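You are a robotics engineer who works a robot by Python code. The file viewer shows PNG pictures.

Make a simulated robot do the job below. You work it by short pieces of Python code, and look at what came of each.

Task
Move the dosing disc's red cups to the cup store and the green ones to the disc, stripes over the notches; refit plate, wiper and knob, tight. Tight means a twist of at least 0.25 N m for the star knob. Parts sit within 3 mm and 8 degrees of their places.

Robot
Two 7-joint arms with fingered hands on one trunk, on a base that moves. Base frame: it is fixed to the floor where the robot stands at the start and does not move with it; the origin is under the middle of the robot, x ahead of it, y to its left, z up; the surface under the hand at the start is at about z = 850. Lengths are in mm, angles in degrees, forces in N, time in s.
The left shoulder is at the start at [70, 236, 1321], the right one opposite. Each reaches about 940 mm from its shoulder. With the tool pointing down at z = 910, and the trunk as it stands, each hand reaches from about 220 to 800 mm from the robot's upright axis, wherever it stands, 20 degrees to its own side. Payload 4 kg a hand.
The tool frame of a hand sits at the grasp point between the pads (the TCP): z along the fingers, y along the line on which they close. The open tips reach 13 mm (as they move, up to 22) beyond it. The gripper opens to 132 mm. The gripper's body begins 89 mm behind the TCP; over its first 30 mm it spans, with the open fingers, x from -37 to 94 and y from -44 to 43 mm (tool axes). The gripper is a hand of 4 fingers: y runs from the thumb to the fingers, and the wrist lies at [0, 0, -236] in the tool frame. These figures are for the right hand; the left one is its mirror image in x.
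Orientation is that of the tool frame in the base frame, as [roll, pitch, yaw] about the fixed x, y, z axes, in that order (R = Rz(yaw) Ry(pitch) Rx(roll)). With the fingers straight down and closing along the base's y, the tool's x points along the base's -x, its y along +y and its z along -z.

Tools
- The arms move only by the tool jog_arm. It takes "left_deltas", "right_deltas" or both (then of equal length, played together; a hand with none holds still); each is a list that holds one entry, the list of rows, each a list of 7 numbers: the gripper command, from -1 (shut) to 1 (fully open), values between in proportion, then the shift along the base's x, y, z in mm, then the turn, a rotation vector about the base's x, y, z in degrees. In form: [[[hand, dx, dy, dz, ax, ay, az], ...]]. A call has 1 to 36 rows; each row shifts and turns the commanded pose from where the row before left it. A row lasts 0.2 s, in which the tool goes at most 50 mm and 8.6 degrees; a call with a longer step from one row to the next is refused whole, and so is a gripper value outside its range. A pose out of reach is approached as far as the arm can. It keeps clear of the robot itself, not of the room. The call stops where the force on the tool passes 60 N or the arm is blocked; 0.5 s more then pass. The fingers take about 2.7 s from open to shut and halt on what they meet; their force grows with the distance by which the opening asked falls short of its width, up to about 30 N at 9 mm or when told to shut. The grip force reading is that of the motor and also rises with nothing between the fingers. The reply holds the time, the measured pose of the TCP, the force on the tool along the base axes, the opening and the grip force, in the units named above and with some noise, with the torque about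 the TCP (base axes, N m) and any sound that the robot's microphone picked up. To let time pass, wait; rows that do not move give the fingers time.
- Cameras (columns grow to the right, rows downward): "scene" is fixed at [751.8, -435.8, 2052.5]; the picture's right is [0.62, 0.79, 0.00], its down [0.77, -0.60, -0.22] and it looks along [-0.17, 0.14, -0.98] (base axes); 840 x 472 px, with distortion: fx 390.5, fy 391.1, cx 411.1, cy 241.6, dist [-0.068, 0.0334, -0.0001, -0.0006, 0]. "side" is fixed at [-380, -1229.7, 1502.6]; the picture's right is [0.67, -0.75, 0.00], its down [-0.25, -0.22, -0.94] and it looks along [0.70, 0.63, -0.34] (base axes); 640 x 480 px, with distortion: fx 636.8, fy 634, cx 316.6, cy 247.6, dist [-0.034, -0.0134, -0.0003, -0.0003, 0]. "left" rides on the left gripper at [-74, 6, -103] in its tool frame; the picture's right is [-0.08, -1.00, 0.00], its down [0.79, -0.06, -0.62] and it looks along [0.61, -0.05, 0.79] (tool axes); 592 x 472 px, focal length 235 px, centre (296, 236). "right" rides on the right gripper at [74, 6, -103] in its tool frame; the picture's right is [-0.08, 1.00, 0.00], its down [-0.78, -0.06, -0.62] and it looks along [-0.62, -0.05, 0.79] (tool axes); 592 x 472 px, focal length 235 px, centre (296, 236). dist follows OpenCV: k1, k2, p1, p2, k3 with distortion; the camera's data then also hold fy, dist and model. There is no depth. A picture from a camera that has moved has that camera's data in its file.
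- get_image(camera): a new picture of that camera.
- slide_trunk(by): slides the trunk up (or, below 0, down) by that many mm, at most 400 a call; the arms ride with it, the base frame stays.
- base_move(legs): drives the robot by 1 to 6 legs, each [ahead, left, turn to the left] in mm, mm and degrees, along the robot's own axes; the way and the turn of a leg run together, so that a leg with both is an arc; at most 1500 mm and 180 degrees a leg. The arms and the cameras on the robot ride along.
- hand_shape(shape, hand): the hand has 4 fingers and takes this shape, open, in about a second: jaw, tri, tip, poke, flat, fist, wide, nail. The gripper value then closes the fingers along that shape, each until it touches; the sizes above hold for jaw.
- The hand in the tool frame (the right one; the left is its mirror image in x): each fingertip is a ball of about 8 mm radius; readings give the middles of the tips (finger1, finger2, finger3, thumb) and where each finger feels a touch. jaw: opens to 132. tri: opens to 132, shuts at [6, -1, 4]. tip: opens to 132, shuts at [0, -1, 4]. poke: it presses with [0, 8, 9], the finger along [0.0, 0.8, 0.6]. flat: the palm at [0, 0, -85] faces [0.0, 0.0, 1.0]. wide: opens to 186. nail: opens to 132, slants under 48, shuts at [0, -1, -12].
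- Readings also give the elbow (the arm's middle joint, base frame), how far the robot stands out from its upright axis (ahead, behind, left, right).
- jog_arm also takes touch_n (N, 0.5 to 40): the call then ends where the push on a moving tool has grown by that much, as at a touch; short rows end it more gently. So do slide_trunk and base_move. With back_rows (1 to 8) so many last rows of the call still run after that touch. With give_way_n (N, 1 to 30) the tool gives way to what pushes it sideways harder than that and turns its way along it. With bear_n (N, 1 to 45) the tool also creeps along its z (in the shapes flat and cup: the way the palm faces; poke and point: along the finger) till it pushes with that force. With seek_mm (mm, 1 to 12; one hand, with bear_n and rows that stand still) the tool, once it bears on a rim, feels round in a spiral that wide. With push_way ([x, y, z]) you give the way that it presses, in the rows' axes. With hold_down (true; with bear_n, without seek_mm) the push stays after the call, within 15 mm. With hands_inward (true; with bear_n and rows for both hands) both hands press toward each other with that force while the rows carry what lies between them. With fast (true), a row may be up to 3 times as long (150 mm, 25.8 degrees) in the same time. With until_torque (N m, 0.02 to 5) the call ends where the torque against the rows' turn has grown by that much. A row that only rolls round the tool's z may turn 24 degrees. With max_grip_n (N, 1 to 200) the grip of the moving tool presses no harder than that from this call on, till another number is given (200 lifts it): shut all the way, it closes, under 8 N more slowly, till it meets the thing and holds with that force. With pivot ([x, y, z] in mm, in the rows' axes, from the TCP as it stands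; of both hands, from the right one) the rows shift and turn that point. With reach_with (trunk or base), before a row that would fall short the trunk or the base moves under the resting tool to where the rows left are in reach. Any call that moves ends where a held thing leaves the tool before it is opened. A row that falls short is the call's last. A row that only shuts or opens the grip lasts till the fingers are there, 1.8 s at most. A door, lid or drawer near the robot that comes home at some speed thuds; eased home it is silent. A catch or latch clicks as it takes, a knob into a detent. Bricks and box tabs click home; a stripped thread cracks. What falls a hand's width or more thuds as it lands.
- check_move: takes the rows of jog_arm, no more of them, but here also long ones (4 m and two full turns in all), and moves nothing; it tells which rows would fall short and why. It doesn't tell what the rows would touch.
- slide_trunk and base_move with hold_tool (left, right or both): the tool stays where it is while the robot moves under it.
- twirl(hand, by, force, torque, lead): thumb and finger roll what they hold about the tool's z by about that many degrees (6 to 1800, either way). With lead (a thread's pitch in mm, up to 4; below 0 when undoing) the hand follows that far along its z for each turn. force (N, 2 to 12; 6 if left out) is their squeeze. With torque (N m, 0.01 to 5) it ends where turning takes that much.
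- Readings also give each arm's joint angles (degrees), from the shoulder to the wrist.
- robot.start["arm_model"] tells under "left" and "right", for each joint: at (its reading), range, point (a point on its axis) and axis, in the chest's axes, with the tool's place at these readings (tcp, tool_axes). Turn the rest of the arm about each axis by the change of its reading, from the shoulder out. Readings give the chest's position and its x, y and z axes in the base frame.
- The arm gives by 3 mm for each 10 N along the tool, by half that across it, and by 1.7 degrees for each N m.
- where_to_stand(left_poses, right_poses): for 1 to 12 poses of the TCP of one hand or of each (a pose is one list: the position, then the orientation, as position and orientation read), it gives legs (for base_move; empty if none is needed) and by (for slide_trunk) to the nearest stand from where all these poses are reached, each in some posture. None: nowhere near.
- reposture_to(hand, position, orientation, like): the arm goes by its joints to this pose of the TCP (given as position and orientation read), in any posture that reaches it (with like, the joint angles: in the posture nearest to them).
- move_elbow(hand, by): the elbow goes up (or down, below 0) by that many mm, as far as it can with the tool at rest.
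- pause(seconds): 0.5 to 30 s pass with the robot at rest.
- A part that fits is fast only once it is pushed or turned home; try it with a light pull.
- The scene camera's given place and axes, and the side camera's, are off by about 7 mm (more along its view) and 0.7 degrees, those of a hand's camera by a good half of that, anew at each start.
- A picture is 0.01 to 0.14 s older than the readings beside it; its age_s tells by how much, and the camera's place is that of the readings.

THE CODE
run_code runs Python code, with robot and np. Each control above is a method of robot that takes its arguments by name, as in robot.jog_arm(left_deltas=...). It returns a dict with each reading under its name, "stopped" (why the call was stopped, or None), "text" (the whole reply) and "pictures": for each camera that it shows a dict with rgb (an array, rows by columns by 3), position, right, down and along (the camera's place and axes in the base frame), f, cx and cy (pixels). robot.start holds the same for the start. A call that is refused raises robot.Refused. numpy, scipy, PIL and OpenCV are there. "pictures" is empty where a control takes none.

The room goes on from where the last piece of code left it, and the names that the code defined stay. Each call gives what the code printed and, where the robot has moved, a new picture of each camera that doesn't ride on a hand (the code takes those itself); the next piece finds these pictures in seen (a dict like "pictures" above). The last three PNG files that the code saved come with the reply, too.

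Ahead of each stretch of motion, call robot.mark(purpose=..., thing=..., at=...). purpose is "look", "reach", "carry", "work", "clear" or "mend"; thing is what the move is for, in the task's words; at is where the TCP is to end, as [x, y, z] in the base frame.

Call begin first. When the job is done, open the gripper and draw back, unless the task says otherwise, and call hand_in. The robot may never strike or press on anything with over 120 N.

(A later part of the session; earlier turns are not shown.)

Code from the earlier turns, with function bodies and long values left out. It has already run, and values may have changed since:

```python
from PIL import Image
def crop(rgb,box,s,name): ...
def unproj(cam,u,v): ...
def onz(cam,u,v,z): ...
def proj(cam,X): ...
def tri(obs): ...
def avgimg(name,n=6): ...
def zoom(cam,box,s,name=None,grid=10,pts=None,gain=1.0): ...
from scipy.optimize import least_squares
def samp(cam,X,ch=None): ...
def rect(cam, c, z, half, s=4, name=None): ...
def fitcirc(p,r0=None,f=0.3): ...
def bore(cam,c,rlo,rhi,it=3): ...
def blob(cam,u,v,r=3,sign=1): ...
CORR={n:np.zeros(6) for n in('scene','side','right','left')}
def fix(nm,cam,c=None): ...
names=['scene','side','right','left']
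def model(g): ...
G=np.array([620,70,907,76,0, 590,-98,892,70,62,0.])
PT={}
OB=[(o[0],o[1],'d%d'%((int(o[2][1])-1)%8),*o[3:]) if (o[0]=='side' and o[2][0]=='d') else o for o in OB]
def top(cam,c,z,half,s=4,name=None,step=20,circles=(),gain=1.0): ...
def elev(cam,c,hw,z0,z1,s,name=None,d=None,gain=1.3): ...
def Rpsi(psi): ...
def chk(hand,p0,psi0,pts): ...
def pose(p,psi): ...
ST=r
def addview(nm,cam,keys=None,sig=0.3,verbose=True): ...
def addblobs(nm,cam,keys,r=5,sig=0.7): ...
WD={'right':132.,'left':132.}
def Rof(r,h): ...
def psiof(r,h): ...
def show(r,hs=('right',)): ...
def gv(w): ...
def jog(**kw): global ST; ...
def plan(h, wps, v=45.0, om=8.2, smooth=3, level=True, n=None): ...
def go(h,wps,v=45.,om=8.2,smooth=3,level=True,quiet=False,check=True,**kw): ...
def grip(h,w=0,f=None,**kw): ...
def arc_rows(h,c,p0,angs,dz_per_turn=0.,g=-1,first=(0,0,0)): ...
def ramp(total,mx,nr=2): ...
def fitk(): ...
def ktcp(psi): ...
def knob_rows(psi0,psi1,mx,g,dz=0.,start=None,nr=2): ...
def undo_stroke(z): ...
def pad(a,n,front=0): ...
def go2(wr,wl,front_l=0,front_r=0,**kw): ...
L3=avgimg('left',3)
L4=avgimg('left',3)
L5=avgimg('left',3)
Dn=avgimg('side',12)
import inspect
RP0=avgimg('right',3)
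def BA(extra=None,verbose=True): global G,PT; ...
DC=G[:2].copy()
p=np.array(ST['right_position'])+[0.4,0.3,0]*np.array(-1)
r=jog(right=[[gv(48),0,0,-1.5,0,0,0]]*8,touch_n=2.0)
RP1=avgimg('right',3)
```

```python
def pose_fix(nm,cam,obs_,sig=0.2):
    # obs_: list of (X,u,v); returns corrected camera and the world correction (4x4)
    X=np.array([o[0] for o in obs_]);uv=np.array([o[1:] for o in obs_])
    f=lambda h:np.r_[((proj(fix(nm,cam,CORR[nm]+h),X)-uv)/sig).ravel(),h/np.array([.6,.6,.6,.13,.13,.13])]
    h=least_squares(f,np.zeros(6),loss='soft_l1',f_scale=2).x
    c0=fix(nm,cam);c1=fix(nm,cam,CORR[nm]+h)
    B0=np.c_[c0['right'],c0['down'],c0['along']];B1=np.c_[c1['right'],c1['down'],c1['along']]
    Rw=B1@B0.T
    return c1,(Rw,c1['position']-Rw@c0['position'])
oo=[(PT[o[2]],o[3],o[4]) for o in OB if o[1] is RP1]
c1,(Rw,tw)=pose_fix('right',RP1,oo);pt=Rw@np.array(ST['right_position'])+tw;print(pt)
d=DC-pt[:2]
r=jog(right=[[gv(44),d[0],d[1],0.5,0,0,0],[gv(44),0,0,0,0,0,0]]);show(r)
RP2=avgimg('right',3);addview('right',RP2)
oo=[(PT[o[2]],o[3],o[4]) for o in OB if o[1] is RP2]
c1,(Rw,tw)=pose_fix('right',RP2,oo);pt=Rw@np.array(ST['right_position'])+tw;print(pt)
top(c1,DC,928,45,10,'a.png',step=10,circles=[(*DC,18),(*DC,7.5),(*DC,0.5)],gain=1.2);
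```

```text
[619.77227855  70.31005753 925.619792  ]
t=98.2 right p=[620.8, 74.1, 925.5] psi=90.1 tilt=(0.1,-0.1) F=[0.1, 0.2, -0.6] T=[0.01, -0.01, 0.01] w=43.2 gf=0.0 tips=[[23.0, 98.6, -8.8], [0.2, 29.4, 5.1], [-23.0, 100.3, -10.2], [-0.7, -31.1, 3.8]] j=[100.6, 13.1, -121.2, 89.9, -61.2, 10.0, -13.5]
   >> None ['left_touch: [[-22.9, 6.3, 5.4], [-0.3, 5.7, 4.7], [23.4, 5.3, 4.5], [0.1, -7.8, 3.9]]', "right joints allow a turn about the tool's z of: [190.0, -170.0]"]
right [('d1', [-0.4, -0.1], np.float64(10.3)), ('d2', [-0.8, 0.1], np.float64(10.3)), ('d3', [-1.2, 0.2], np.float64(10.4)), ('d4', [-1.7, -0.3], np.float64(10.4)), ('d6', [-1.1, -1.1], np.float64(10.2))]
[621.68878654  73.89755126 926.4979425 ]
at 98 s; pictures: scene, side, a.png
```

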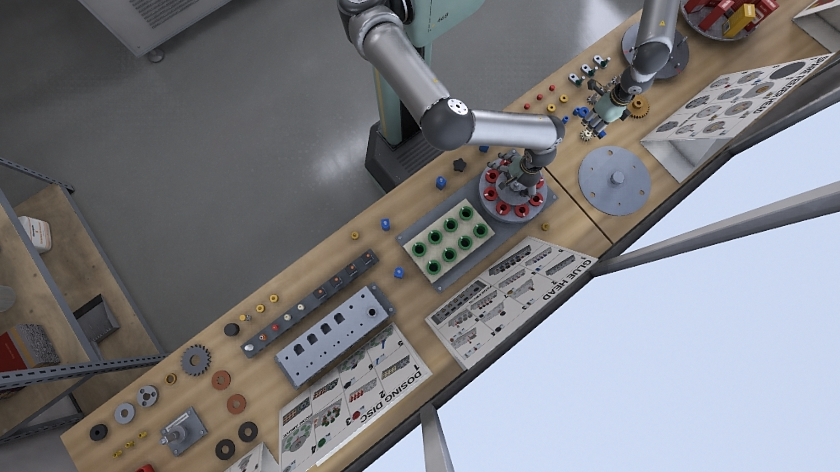

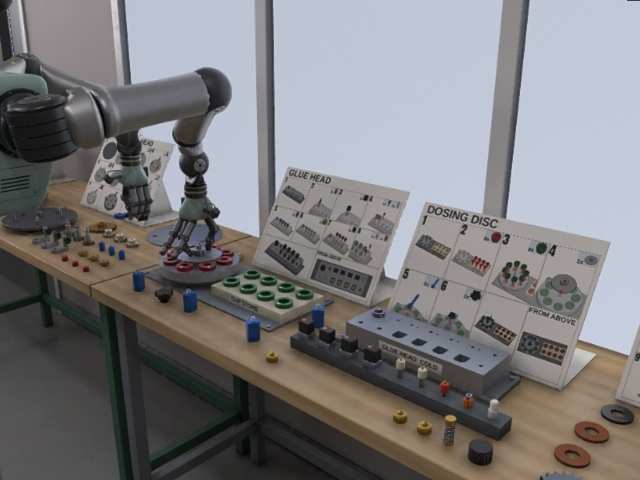

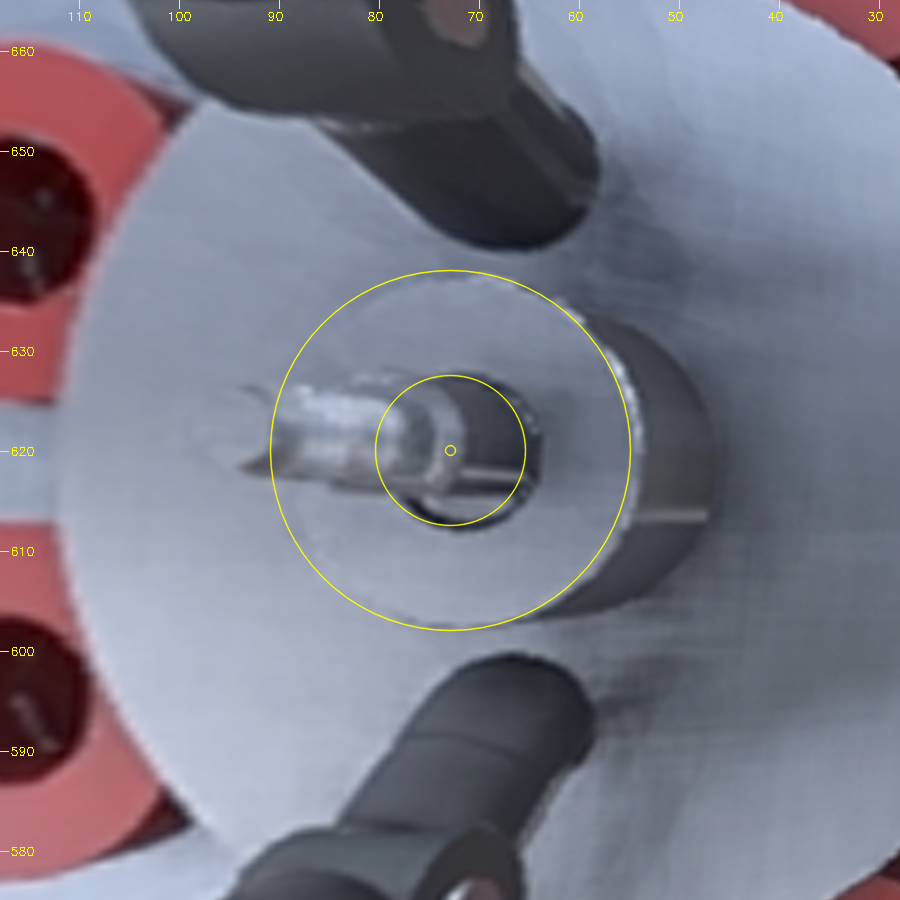

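```python
r=jog(right=[[gv(44),-1.0,-1.2,0,0,0,0],[-1,0,0,0,0,0,0]],max_grip_n=16);show(r)
RP3=avgimg('right',3);STP0=ST
robot.mark(purpose='carry',thing='plate',at=[445,-200,870])
r=jog(right=[[-1,0,0,d,0,0,0] for d in (2,4,5,5,5,5,5,5,5,5,5)],touch_n=8);show(r)
RP4=avgimg('right',3);STP1=ST
Image.fromarray(np.hstack([zoom(RP3,(170,90,420,310),3.5),zoom(RP4,(170,90,420,310),3.5)])).save('a.png')
Dn=avgimg('side',12);elev(fix('side',Dn),DC,90,880,1010,7,'b.png',gain=1.5);
```

```text
t=99.9 right p=[619.9, 74.3, 926.3] psi=90.1 tilt=(0.1,-0.1) F=[-0.4, -0.5, -0.2] T=[0.03, 0.03, -0.01] w=31.0 gf=15.7 tips=[[22.8, 89.9, -1.5], [0.1, 21.9, 5.5], [-22.9, 90.7, -3.3], [-0.3, -24.0, 3.2]] j=[100.5, 13.2, -121.2, 90.1, -61.2, 9.9, -13.4]
   >> None ['left_touch: [[-23.4, 6.0, 5.2], [-0.1, 7.1, 4.8], [23.3, 6.0, 5.1], [0.5, -8.3, 3.8]]', 'right_touch: [-, [-0.2, 17.1, 5.5], -, [-0.1, -17.2, 3.6]]', "right joints allow a turn about the tool's z of: [190.0, -170.0]"]
t=102.4 right p=[618.8, 73.6, 977.6] psi=90.1 tilt=(0.1,0.0) F=[0.3, -1.0, -4.4] T=[0.01, 0.01, 0.01] w=30.9 gf=16.0 tips=[[23.0, 78.7, 3.2], [0.1, 21.9, 5.5], [-22.9, 87.5, -1.0], [-0.3, -24.0, 3.2]] j=[105.5, 14.9, -118.1, 93.2, -65.1, 13.3, -12.5]
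   >> None ['left_touch: [[-23.4, 6.0, 5.0], [-0.1, 5.6, 4.4], [22.7, 5.7, 5.0], [0.5, -8.0, 4.3]]', 'right_touch: [-, [-0.4, 17.3, 4.9], -, [0.1, -17.9, 3.6]]', "right joints allow a turn about the tool's z of: [190.0, -170.0]"]
at 102 s; pictures: scene, side, a.png, b.png
```

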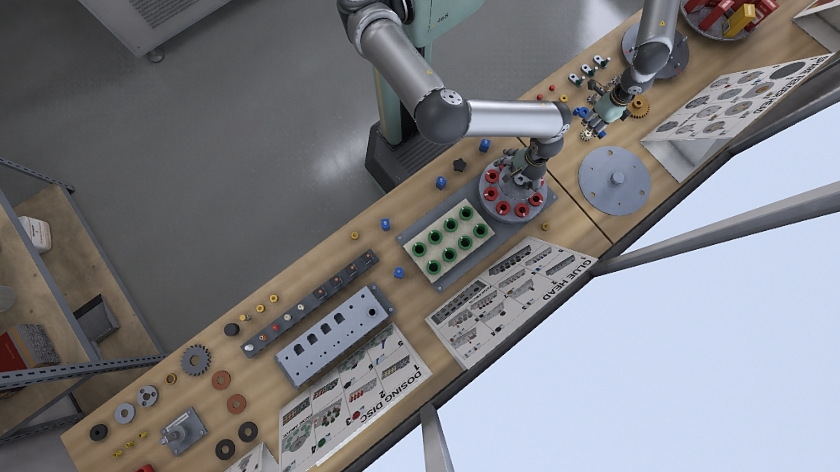

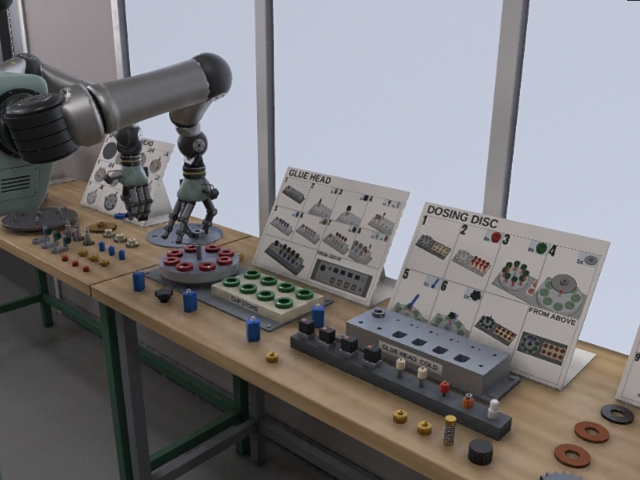

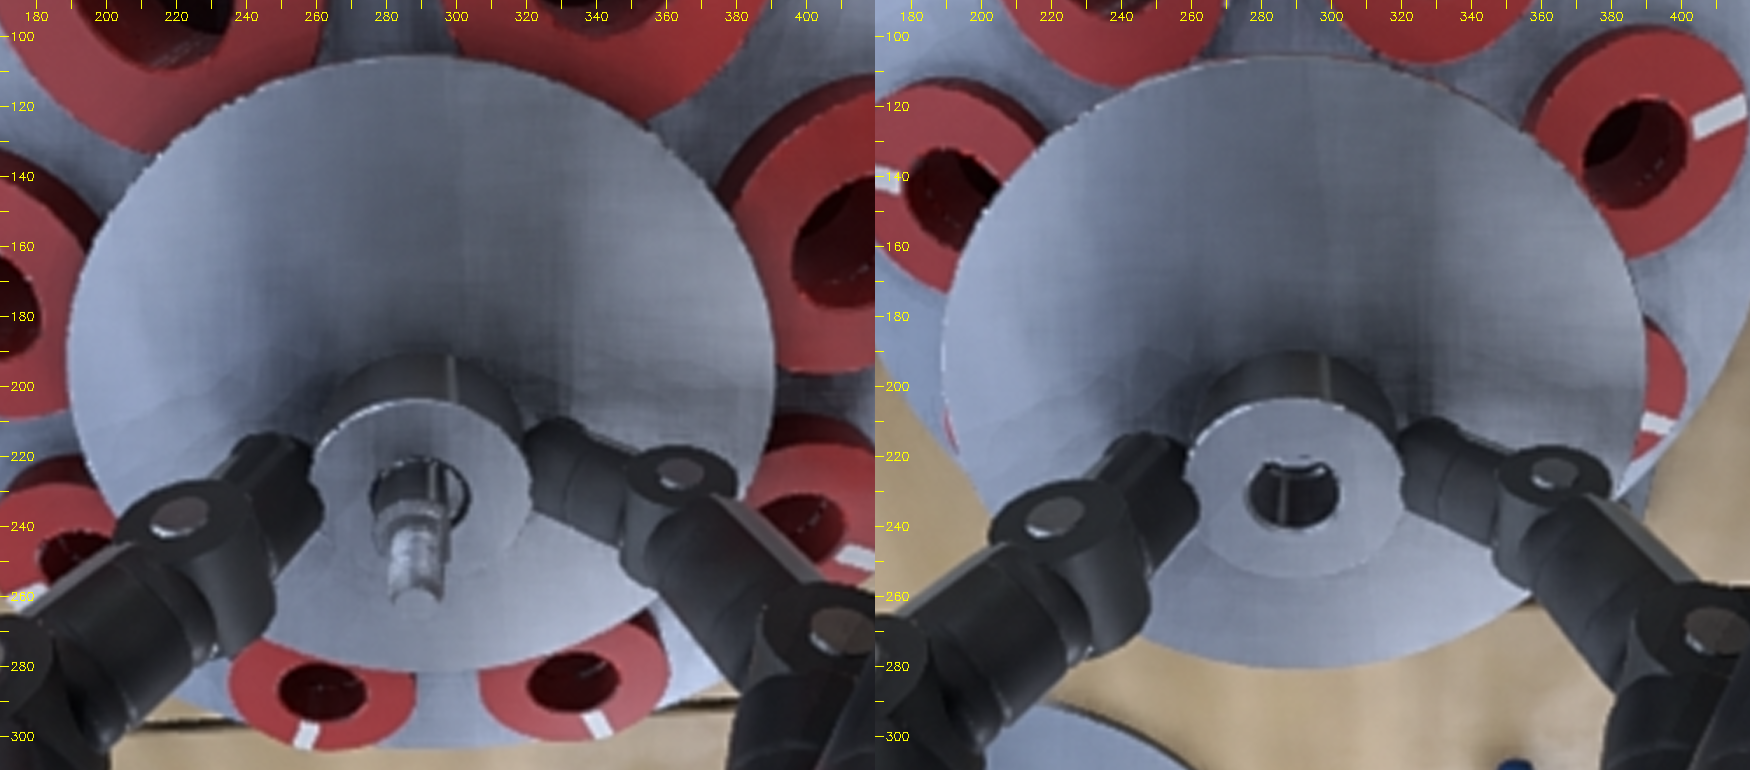

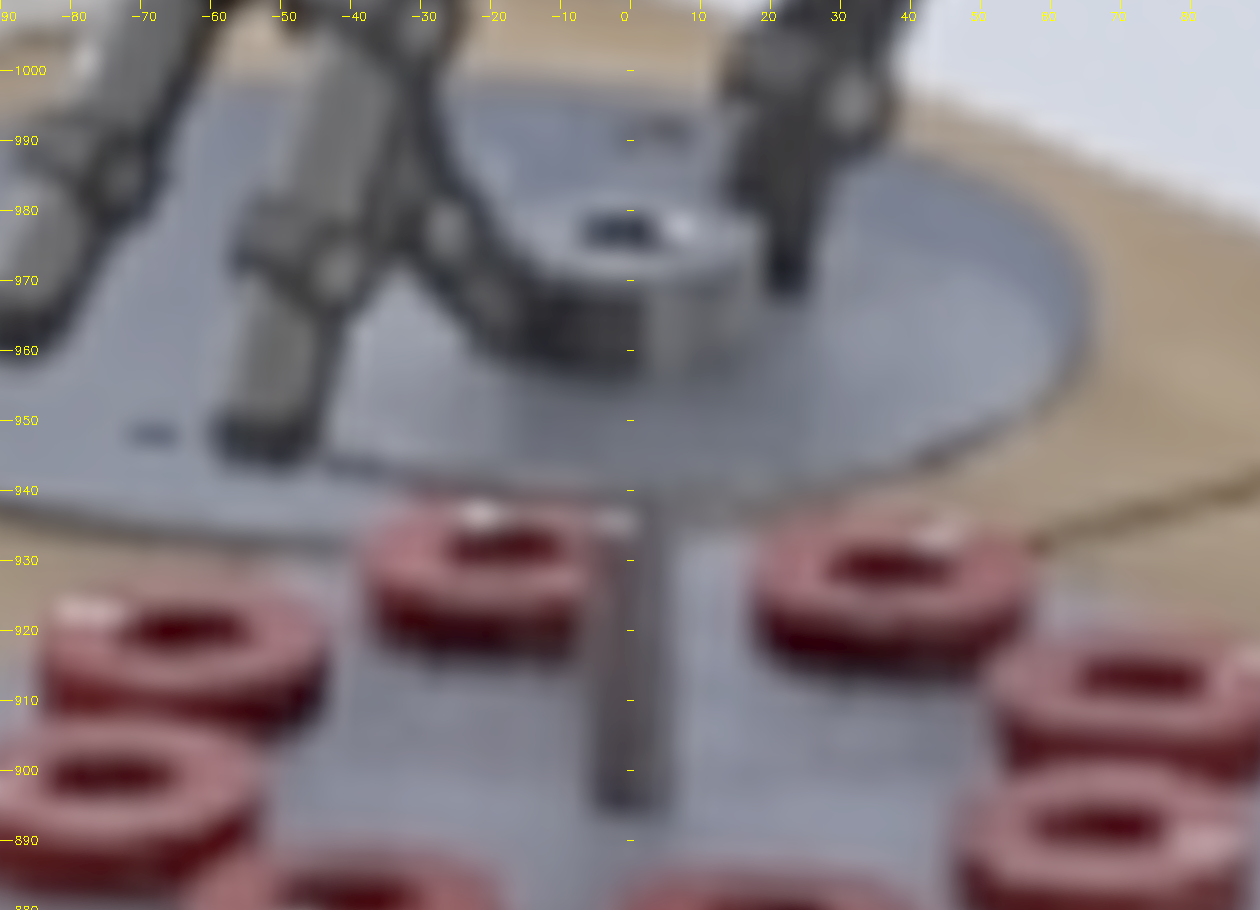

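```python
WD['right']=0
PLT=np.array([443.,-200.])
robot.mark(purpose='carry',thing='plate',at=[*PLT,871])
r=go('right',[((600,30,985),90,0,25),((460,-190,975),90,0,40),((*PLT,940),90,0,30),((*PLT,879),90,0,20)])
RP5=avgimg('right',3)
zoom(RP5,(0,0,592,472),2,'a.png',grid=20)
r=jog(right=[[-1,0,0,-2,0,0,0]]*8,touch_n=4.5);show(r)
```

```text
t=106.5 right p=[444.4, -199.3, 878.7] psi=89.6 tilt=(-0.0,0.0) F=[-0.5, -0.4, -4.4] T=[0.02, -0.01, -0.01] w=30.9 gf=16.3 tips=[[23.0, 78.7, 3.2], [0.4, 21.2, 4.6], [-22.9, 87.5, -1.0], [-0.3, -24.0, 3.2]] j=[94.6, 68.8, -123.2, 124.9, -64.7, -14.8, -37.3]
   >> None ['left_touch: [[-23.3, 5.8, 4.9], [0.9, 6.1, 4.6], [23.2, 5.3, 5.4], [0.5, -7.9, 3.9]]', 'right_touch: [-, [-0.4, 15.6, 5.4], -, [-0.1, -17.9, 2.6]]', "right joints allow a turn about the tool's z of: [210.0, -130.0]"]
t=108.5 right p=[443.3, -199.3, 868.6] psi=89.7 tilt=(-0.1,0.0) F=[0.2, 0.2, -2.7] T=[0.05, 0.03, -0.01] w=30.9 gf=15.9 tips=[[23.0, 78.7, 3.2], [0.4, 21.2, 4.6], [-22.9, 87.5, -1.0], [-0.3, -24.0, 3.2]] j=[93.0, 68.1, -123.4, 123.7, -63.2, -15.5, -38.1]
   >> stopped in row 7 (right hand): the force on the tool changed by as much as was asked; the commanded pose now lies on the row's line, as far along as the tool got ['left_touch: [[-22.3, 6.7, 4.6], [-0.2, 5.7, 4.9], [22.7, 6.5, 4.8], [-0.3, -8.1, 3.7]]', 'right_touch: [-, [0.0, 16.3, 5.5], -, [0.1, -18.0, 2.5]]', "right joints allow a turn about the tool's z of: [210.0, -130.0]", "stopped in row 7 (right hand): the force on the tool changed by as much as was asked; the commanded pose now lies on the row's line, as far along as the tool got"]
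at 108 s; pictures: scene, side, a.png
```

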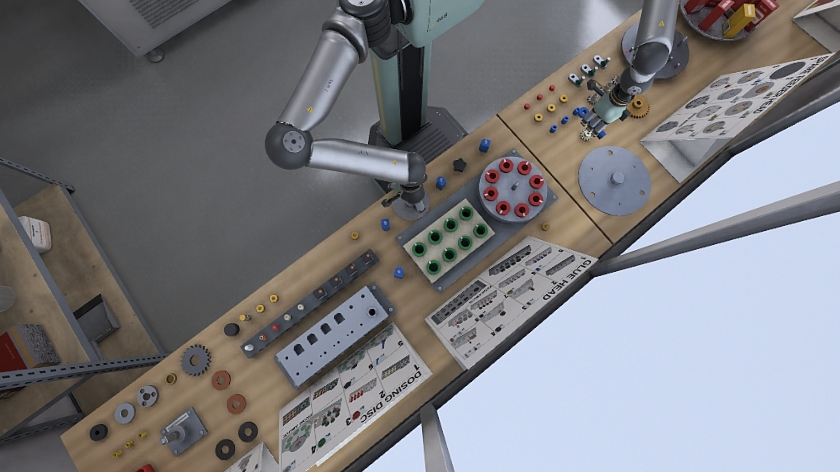

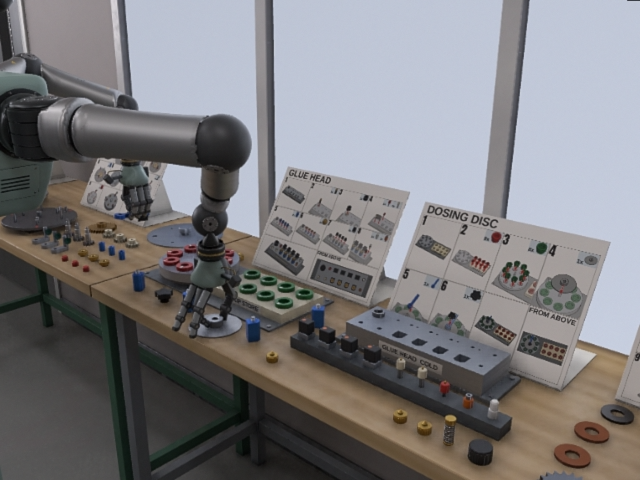

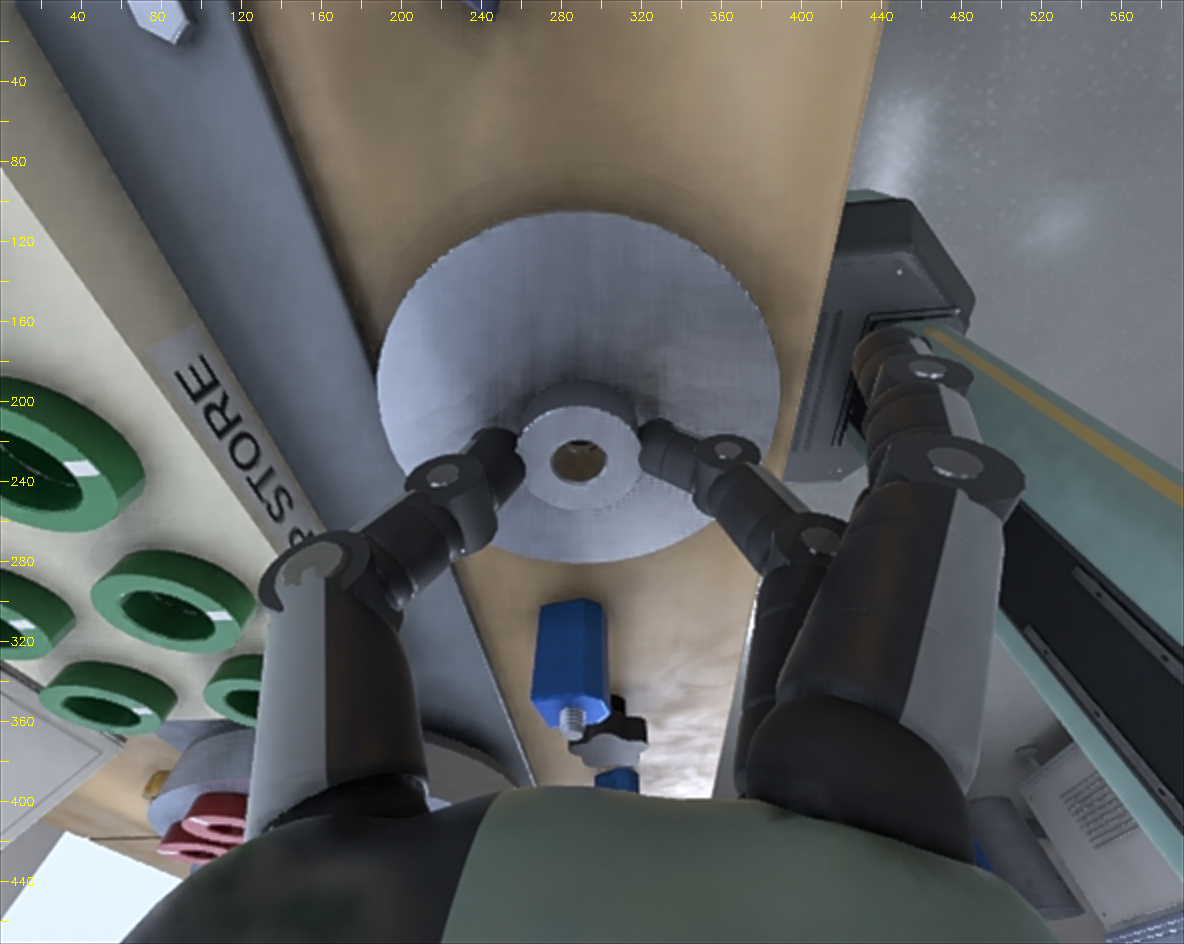

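```python
robot.mark(purpose='clear',thing='plate',at=[*PLT,915])
r=grip('right',53)
RP6=avgimg('right',3);STP2=ST
s0=PT['s0']
robot.mark(purpose='reach',thing='green cup',at=[s0[0],s0[1],893])
r=go('right',[((*PLT,915),89.5,53,22),((520,-160,940),89.5,53),((s0[0],s0[1],935),89.5,53,35),((s0[0],s0[1],912),89.5,53,15)])
RC=avgimg('right',3);addview('right',RC)
zoom(RC,(0,0,592,472),2.3,'a.png',grid=20)
S=avgimg('scene',6);top(fix('scene',S),(480,-50),870,(130,250),3,'b.png',step=20);
```

```text
t=110.2 right p=[443.5, -200.8, 868.6] psi=89.6 tilt=(-0.1,-0.1) F=[0.0, 0.6, 0.0] T=[-0.01, 0.03, 0.03] w=53.1 gf=0.1 tips=[[22.9, 103.0, -12.9], [0.2, 34.7, 5.1], [-23.4, 99.4, -9.5], [0.0, -36.5, 2.8]] j=[93.0, 68.3, -123.4, 123.7, -63.2, -15.6, -38.3]
   >> None ['left_mean force: [-0.09, -0.24, -0.54]', 'left_touch: [[-22.9, 6.1, 5.2], [0.4, 5.5, 5.1], [22.6, 6.2, 4.8], [0.4, -7.4, 4.0]]', 'right_mean force: [0.1, 0.18, -0.38]', "right joints allow a turn about the tool's z of: [210.0, -130.0]"]
t=113.5 right p=[588.3, -91.4, 910.3] psi=89.6 tilt=(-0.0,-0.1) F=[0.0, 0.6, 0.8] T=[0.03, 0.01, 0.0] w=53.1 gf=0.1 tips=[[22.9, 103.0, -12.9], [0.2, 34.7, 5.1], [-23.1, 98.3, -8.6], [0.0, -36.5, 2.8]] j=[95.3, 41.2, -115.1, 102.7, -67.9, -0.9, -29.2]
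   >> None ['left_touch: [[-23.0, 7.0, 4.1], [0.2, 6.3, 5.0], [22.5, 7.1, 5.5], [0.3, -7.3, 3.5]]', "right joints allow a turn about the tool's z of: [200.0, -150.0]"]
right [('d2', [1.1, 2.7], np.float64(10.5)), ('d3', [1.6, 2.5], np.float64(10.3)), ('d5', [1.9, 3.6], np.float64(9.7)), ('s0', [0.8, 1.3], np.float64(14.0)), ('s1', [0.8, 0.9], np.float64(14.2)), ('s5', [1.5, 0.7], np.float64(14.2))]
at 114 s; pictures: scene, side, a.png, b.png
```

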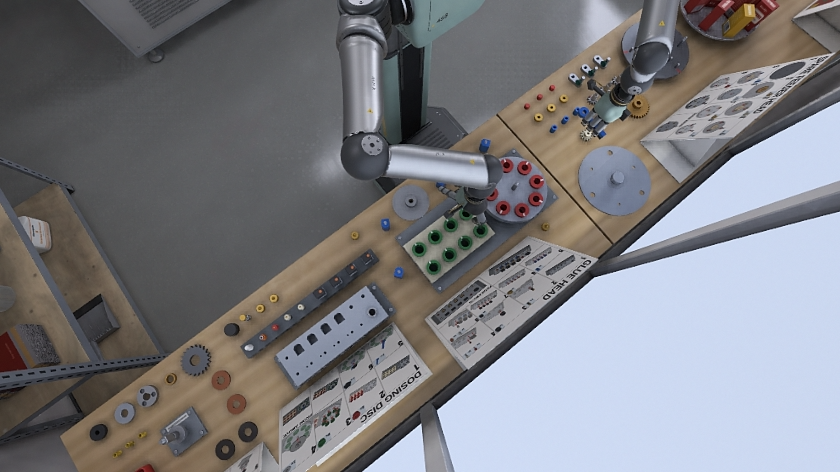

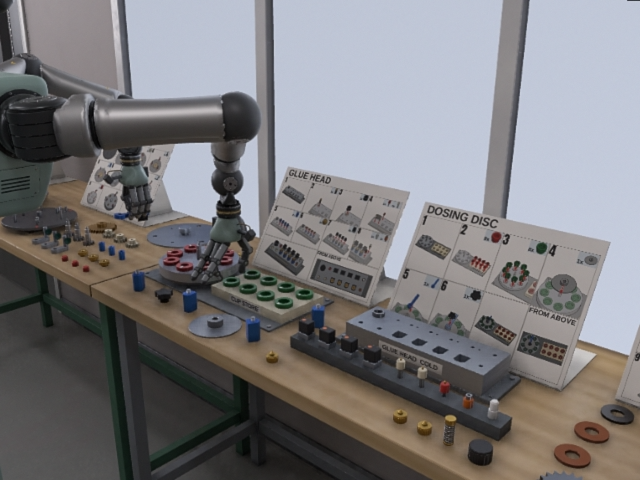

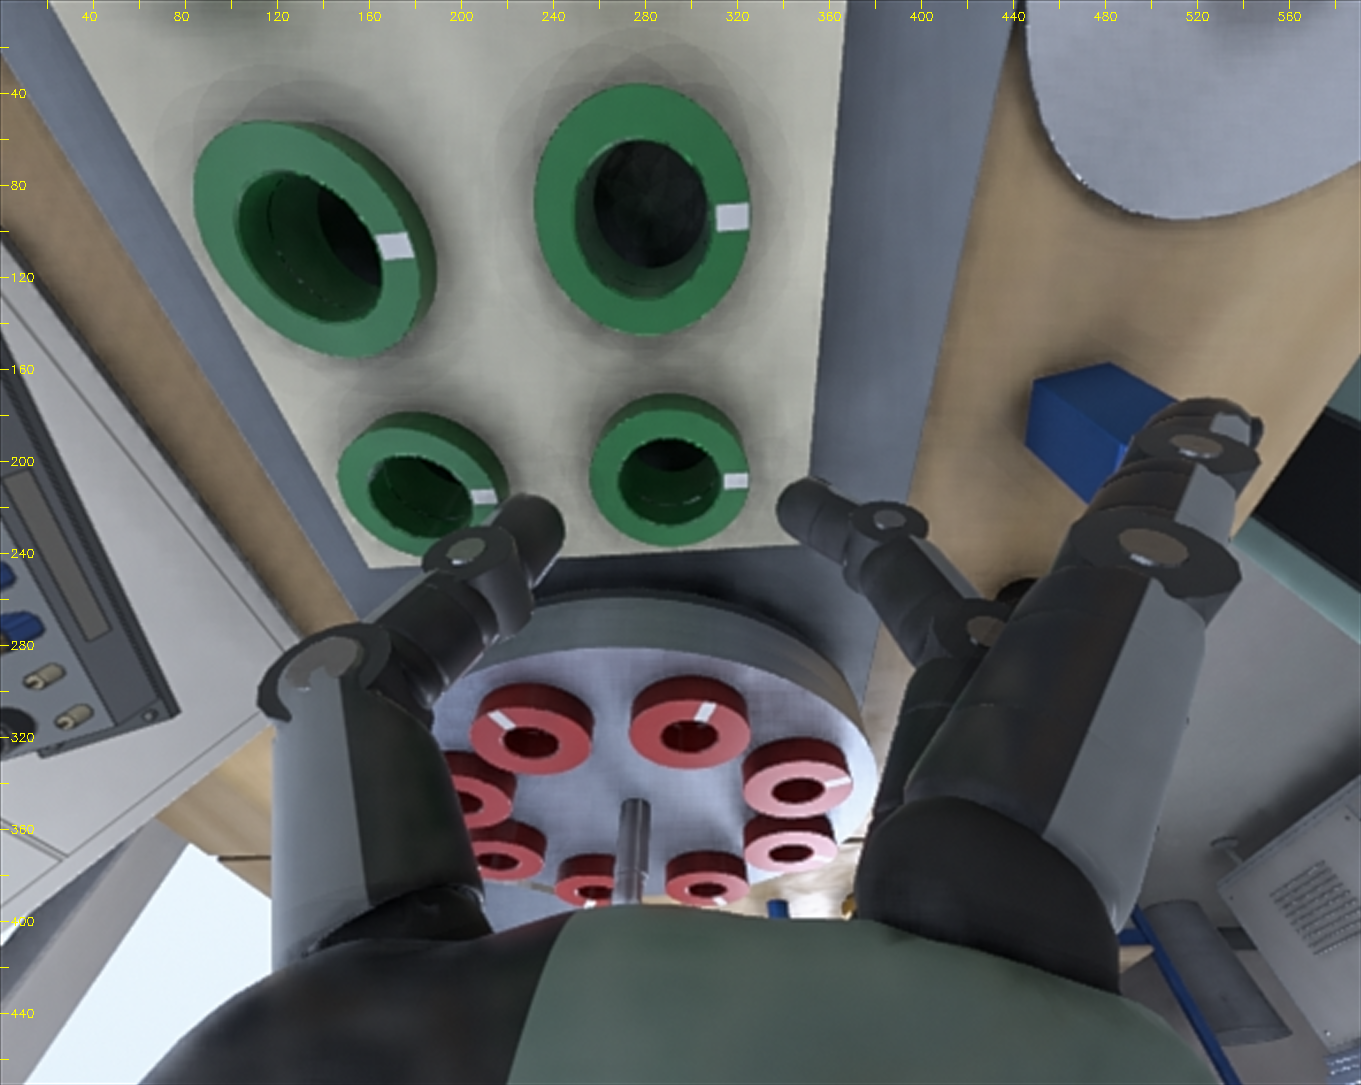

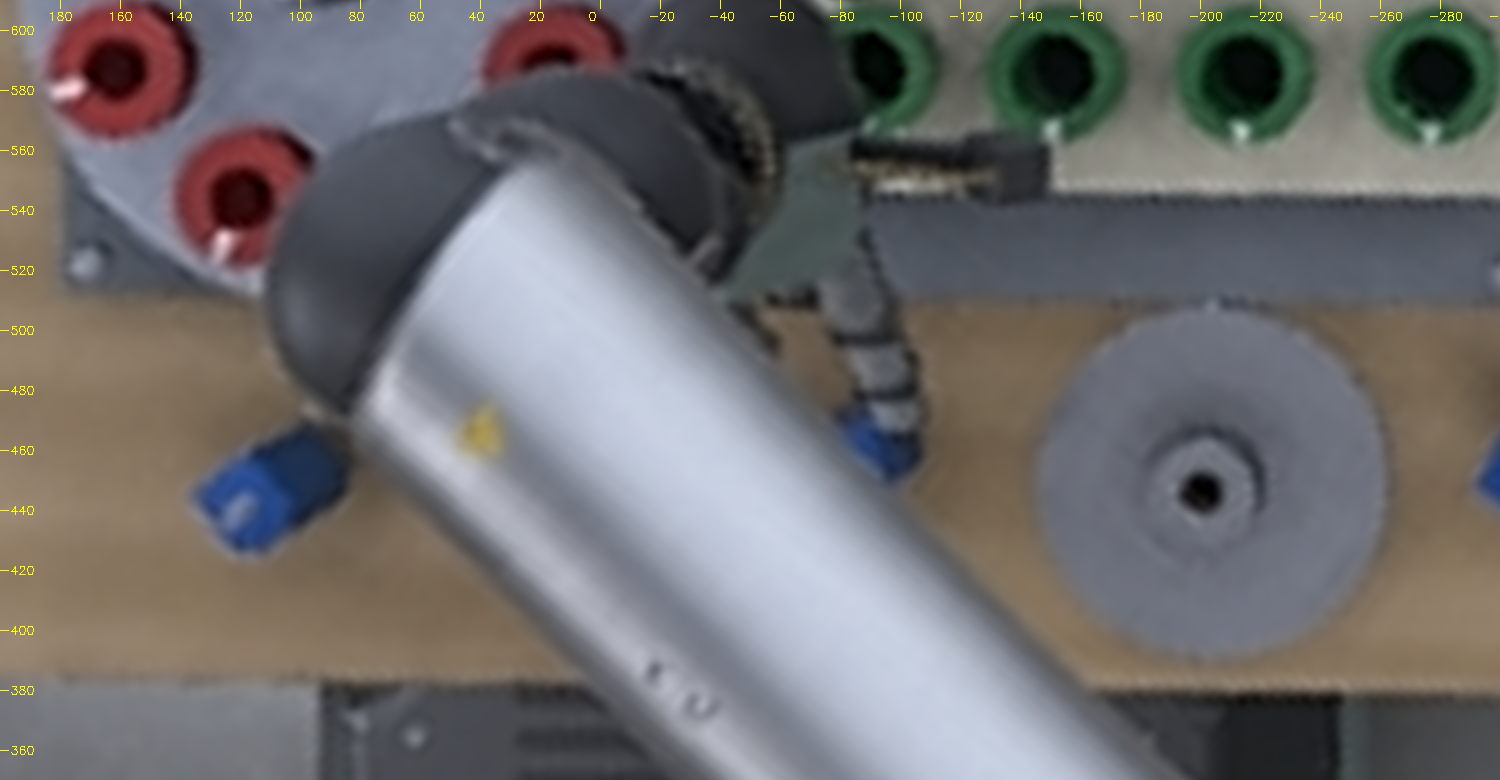

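```python
OB[:]=[o for o in OB if not(o[1] is RC and o[2]=='d5')]
BA(verbose=False)
def vis_tcp(cam,nm='right'):
    oo=[(PT[o[2]],o[3],o[4]) for o in OB if o[1] is cam]
    c1,(Rw,tw)=pose_fix(nm,cam,oo);return c1,Rw@np.array(ST[nm+'_position'])+tw
c1,pt=vis_tcp(RC);print(pt,PT['s0'])
d=PT['s0'][:2]-pt[:2];dz=896.5-pt[2]
r=jog(right=[[gv(53),d[0],d[1],dz*0.3,0,0,0],[gv(53),0,0,dz*0.45,0,0,0],[gv(53),0,0,dz*0.25,0,0,0]]+[[gv(53),0,0,-1.5,0,0,0]]*5,touch_n=2.0);show(r)
RC1=avgimg('right',3);addview('right',RC1)
c1,pt=vis_tcp(RC1);print(pt)
top(c1,PT['s0'],890,50,9,'a.png',step=10,circles=[(*PT['s0'][:2],22),(*PT['s0'][:2],14),(*PT['s0'][:2],0.5)],gain=1.2);
```

```text
G [620.    72.92 906.12  76.03  -0.44 588.73 -93.8  890.04  69.94  62.02  -0.46] sd [0.22 0.21 2.46 0.08 0.11 0.37 0.29 2.46 0.13 0.08 0.12] 
right [ 3.2  -1.56 -4.4   0.11  0.02 -0.12] left [-1.07 -0.6   0.53 -0.12  0.3  -0.23]
[587.51331246 -91.92089839 909.23091424] [588.72535738 -93.80167059 890.03990776]
t=115.6 right p=[590.1, -94.7, 894.0] psi=89.6 tilt=(-0.0,-0.1) F=[0.4, 0.2, 1.3] T=[0.01, 0.03, 0.04] w=53.5 gf=0.0 tips=[[22.9, 103.0, -12.9], [0.2, 34.7, 5.1], [-23.1, 98.3, -8.6], [0.0, -36.5, 2.8]] j=[93.5, 40.9, -115.6, 100.9, -66.4, -1.9, -30.6]
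   >> stopped in row 8 (right hand): the force on the tool changed by as much as was asked; the commanded pose now lies on the row's line, as far along as the tool got ['left_touch: [[-23.4, 5.9, 4.8], [0.4, 6.8, 5.1], [23.0, 6.9, 5.6], [0.2, -7.9, 4.6]]', "right joints allow a turn about the tool's z of: [210.0, -150.0]", "stopped in row 8 (right hand): the force on the tool changed by as much as was asked; the commanded pose now lies on the row's line, as far along as the tool got"]
right [('d2', [-0.4, -0.5], np.float64(10.2)), ('d3', [-0.6, -1.1], np.float64(10.0)), ('s0', [-0.6, -0.1], np.float64(13.9)), ('s1', [-0.7, 0.2], np.float64(13.9)), ('s5', [-1.1, 0.1], np.float64(14.0))]
[590.61126902 -94.96555417 894.51321118]
at 116 s; pictures: scene, side, a.png
```

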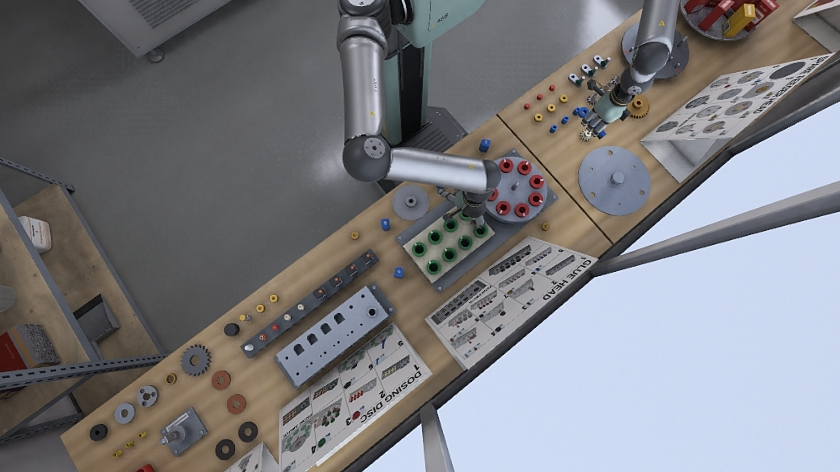

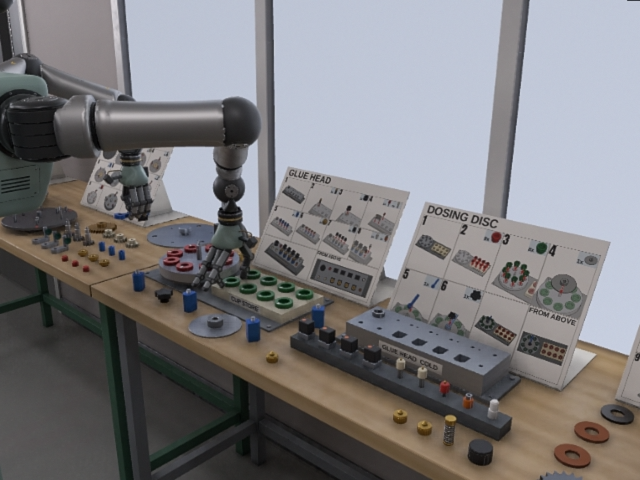

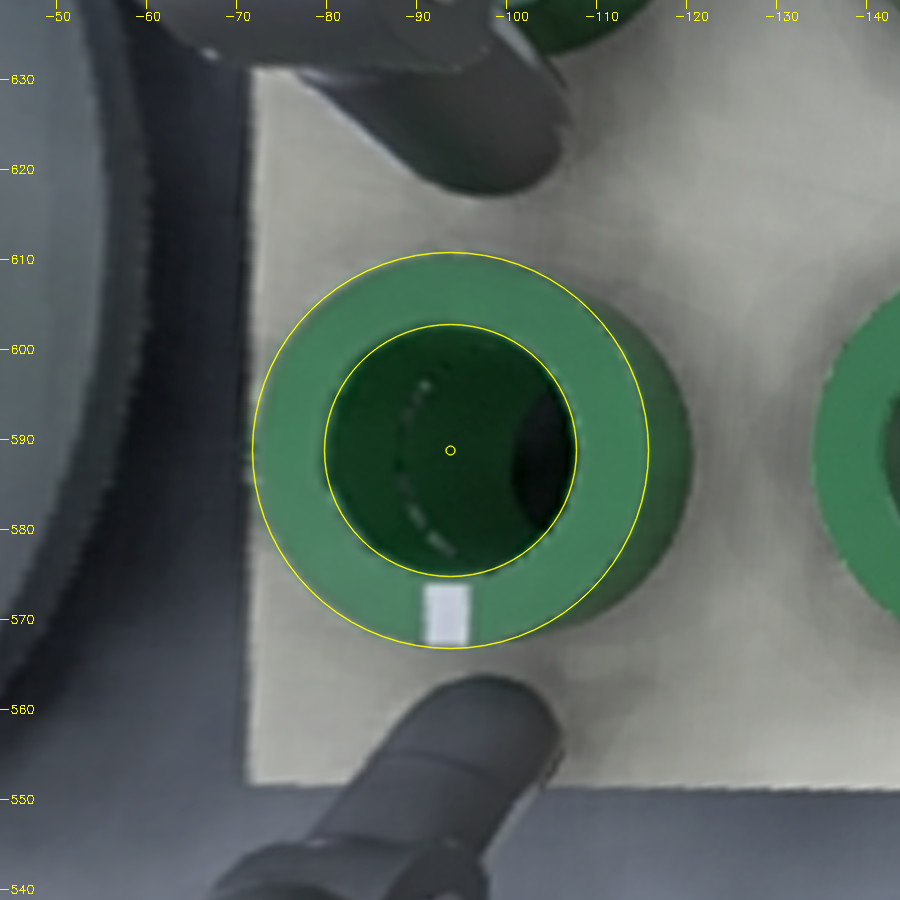

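```python
r=jog(right=[[gv(50),-1.2,0.7,-0.5,0,0,0],[-1,0,0,0,0,0,0]],max_grip_n=10);show(r)
RC2=avgimg('right',3);STC2=ST
robot.mark(purpose='carry',thing='green cup',at=[445,56,890])
r=jog(right=[[-1,0,0,d,0,0,0] for d in (2,4,5,5,5,5,5,5,5)],touch_n=5);show(r)
RC3=avgimg('right',3);STC3=ST
Image.fromarray(np.hstack([zoom(RC2,(210,120,370,280),5),zoom(RC3,(210,120,370,280),5)])).save('a.png')
Dn=avgimg('side',12);elev(fix('side',Dn),PT['s0'],60,860,960,9,'b.png',gain=1.5);
```

```text
t=117.3 right p=[590.1, -94.7, 893.2] psi=89.6 tilt=(-0.0,-0.1) F=[-0.9, -0.5, 1.2] T=[0.05, 0.0, -0.01] w=40.2 gf=10.2 tips=[[22.5, 93.9, -4.9], [0.5, 26.7, 5.8], [-22.9, 95.6, -6.4], [0.2, -28.9, 3.5]] j=[93.4, 40.9, -115.6, 101.1, -66.4, -2.1, -30.4]
   >> None ['left_touch: [[-23.1, 6.3, 4.6], [0.3, 6.2, 5.0], [22.6, 6.0, 5.2], [-0.3, -7.9, 2.5]]', 'right_touch: [-, [-0.7, 22.6, 5.4], -, [-1.9, -22.6, 2.6]]', "right joints allow a turn about the tool's z of: [210.0, -150.0]"]
t=119.4 right p=[587.6, -93.6, 934.4] psi=89.6 tilt=(-0.0,-0.1) F=[0.8, -0.1, 0.3] T=[-0.02, -0.01, 0.01] w=39.8 gf=4.5 tips=[[23.6, 83.6, 0.5], [0.4, 27.9, 5.1], [-22.8, 82.8, 0.9], [0.1, -28.9, 2.8]] j=[97.3, 42.2, -113.4, 104.1, -70.6, 0.5, -28.7]
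   >> None ['left_touch: [[-22.4, 5.6, 5.7], [0.4, 6.5, 5.0], [23.5, 4.8, 4.8], [0.1, -8.2, 3.7]]', 'right_touch: [-, [-1.3, 22.6, 4.9], -, [-1.4, -22.5, 2.5]]', "right joints allow a turn about the tool's z of: [200.0, -150.0]"]
at 119 s; pictures: scene, side, a.png, b.png
```

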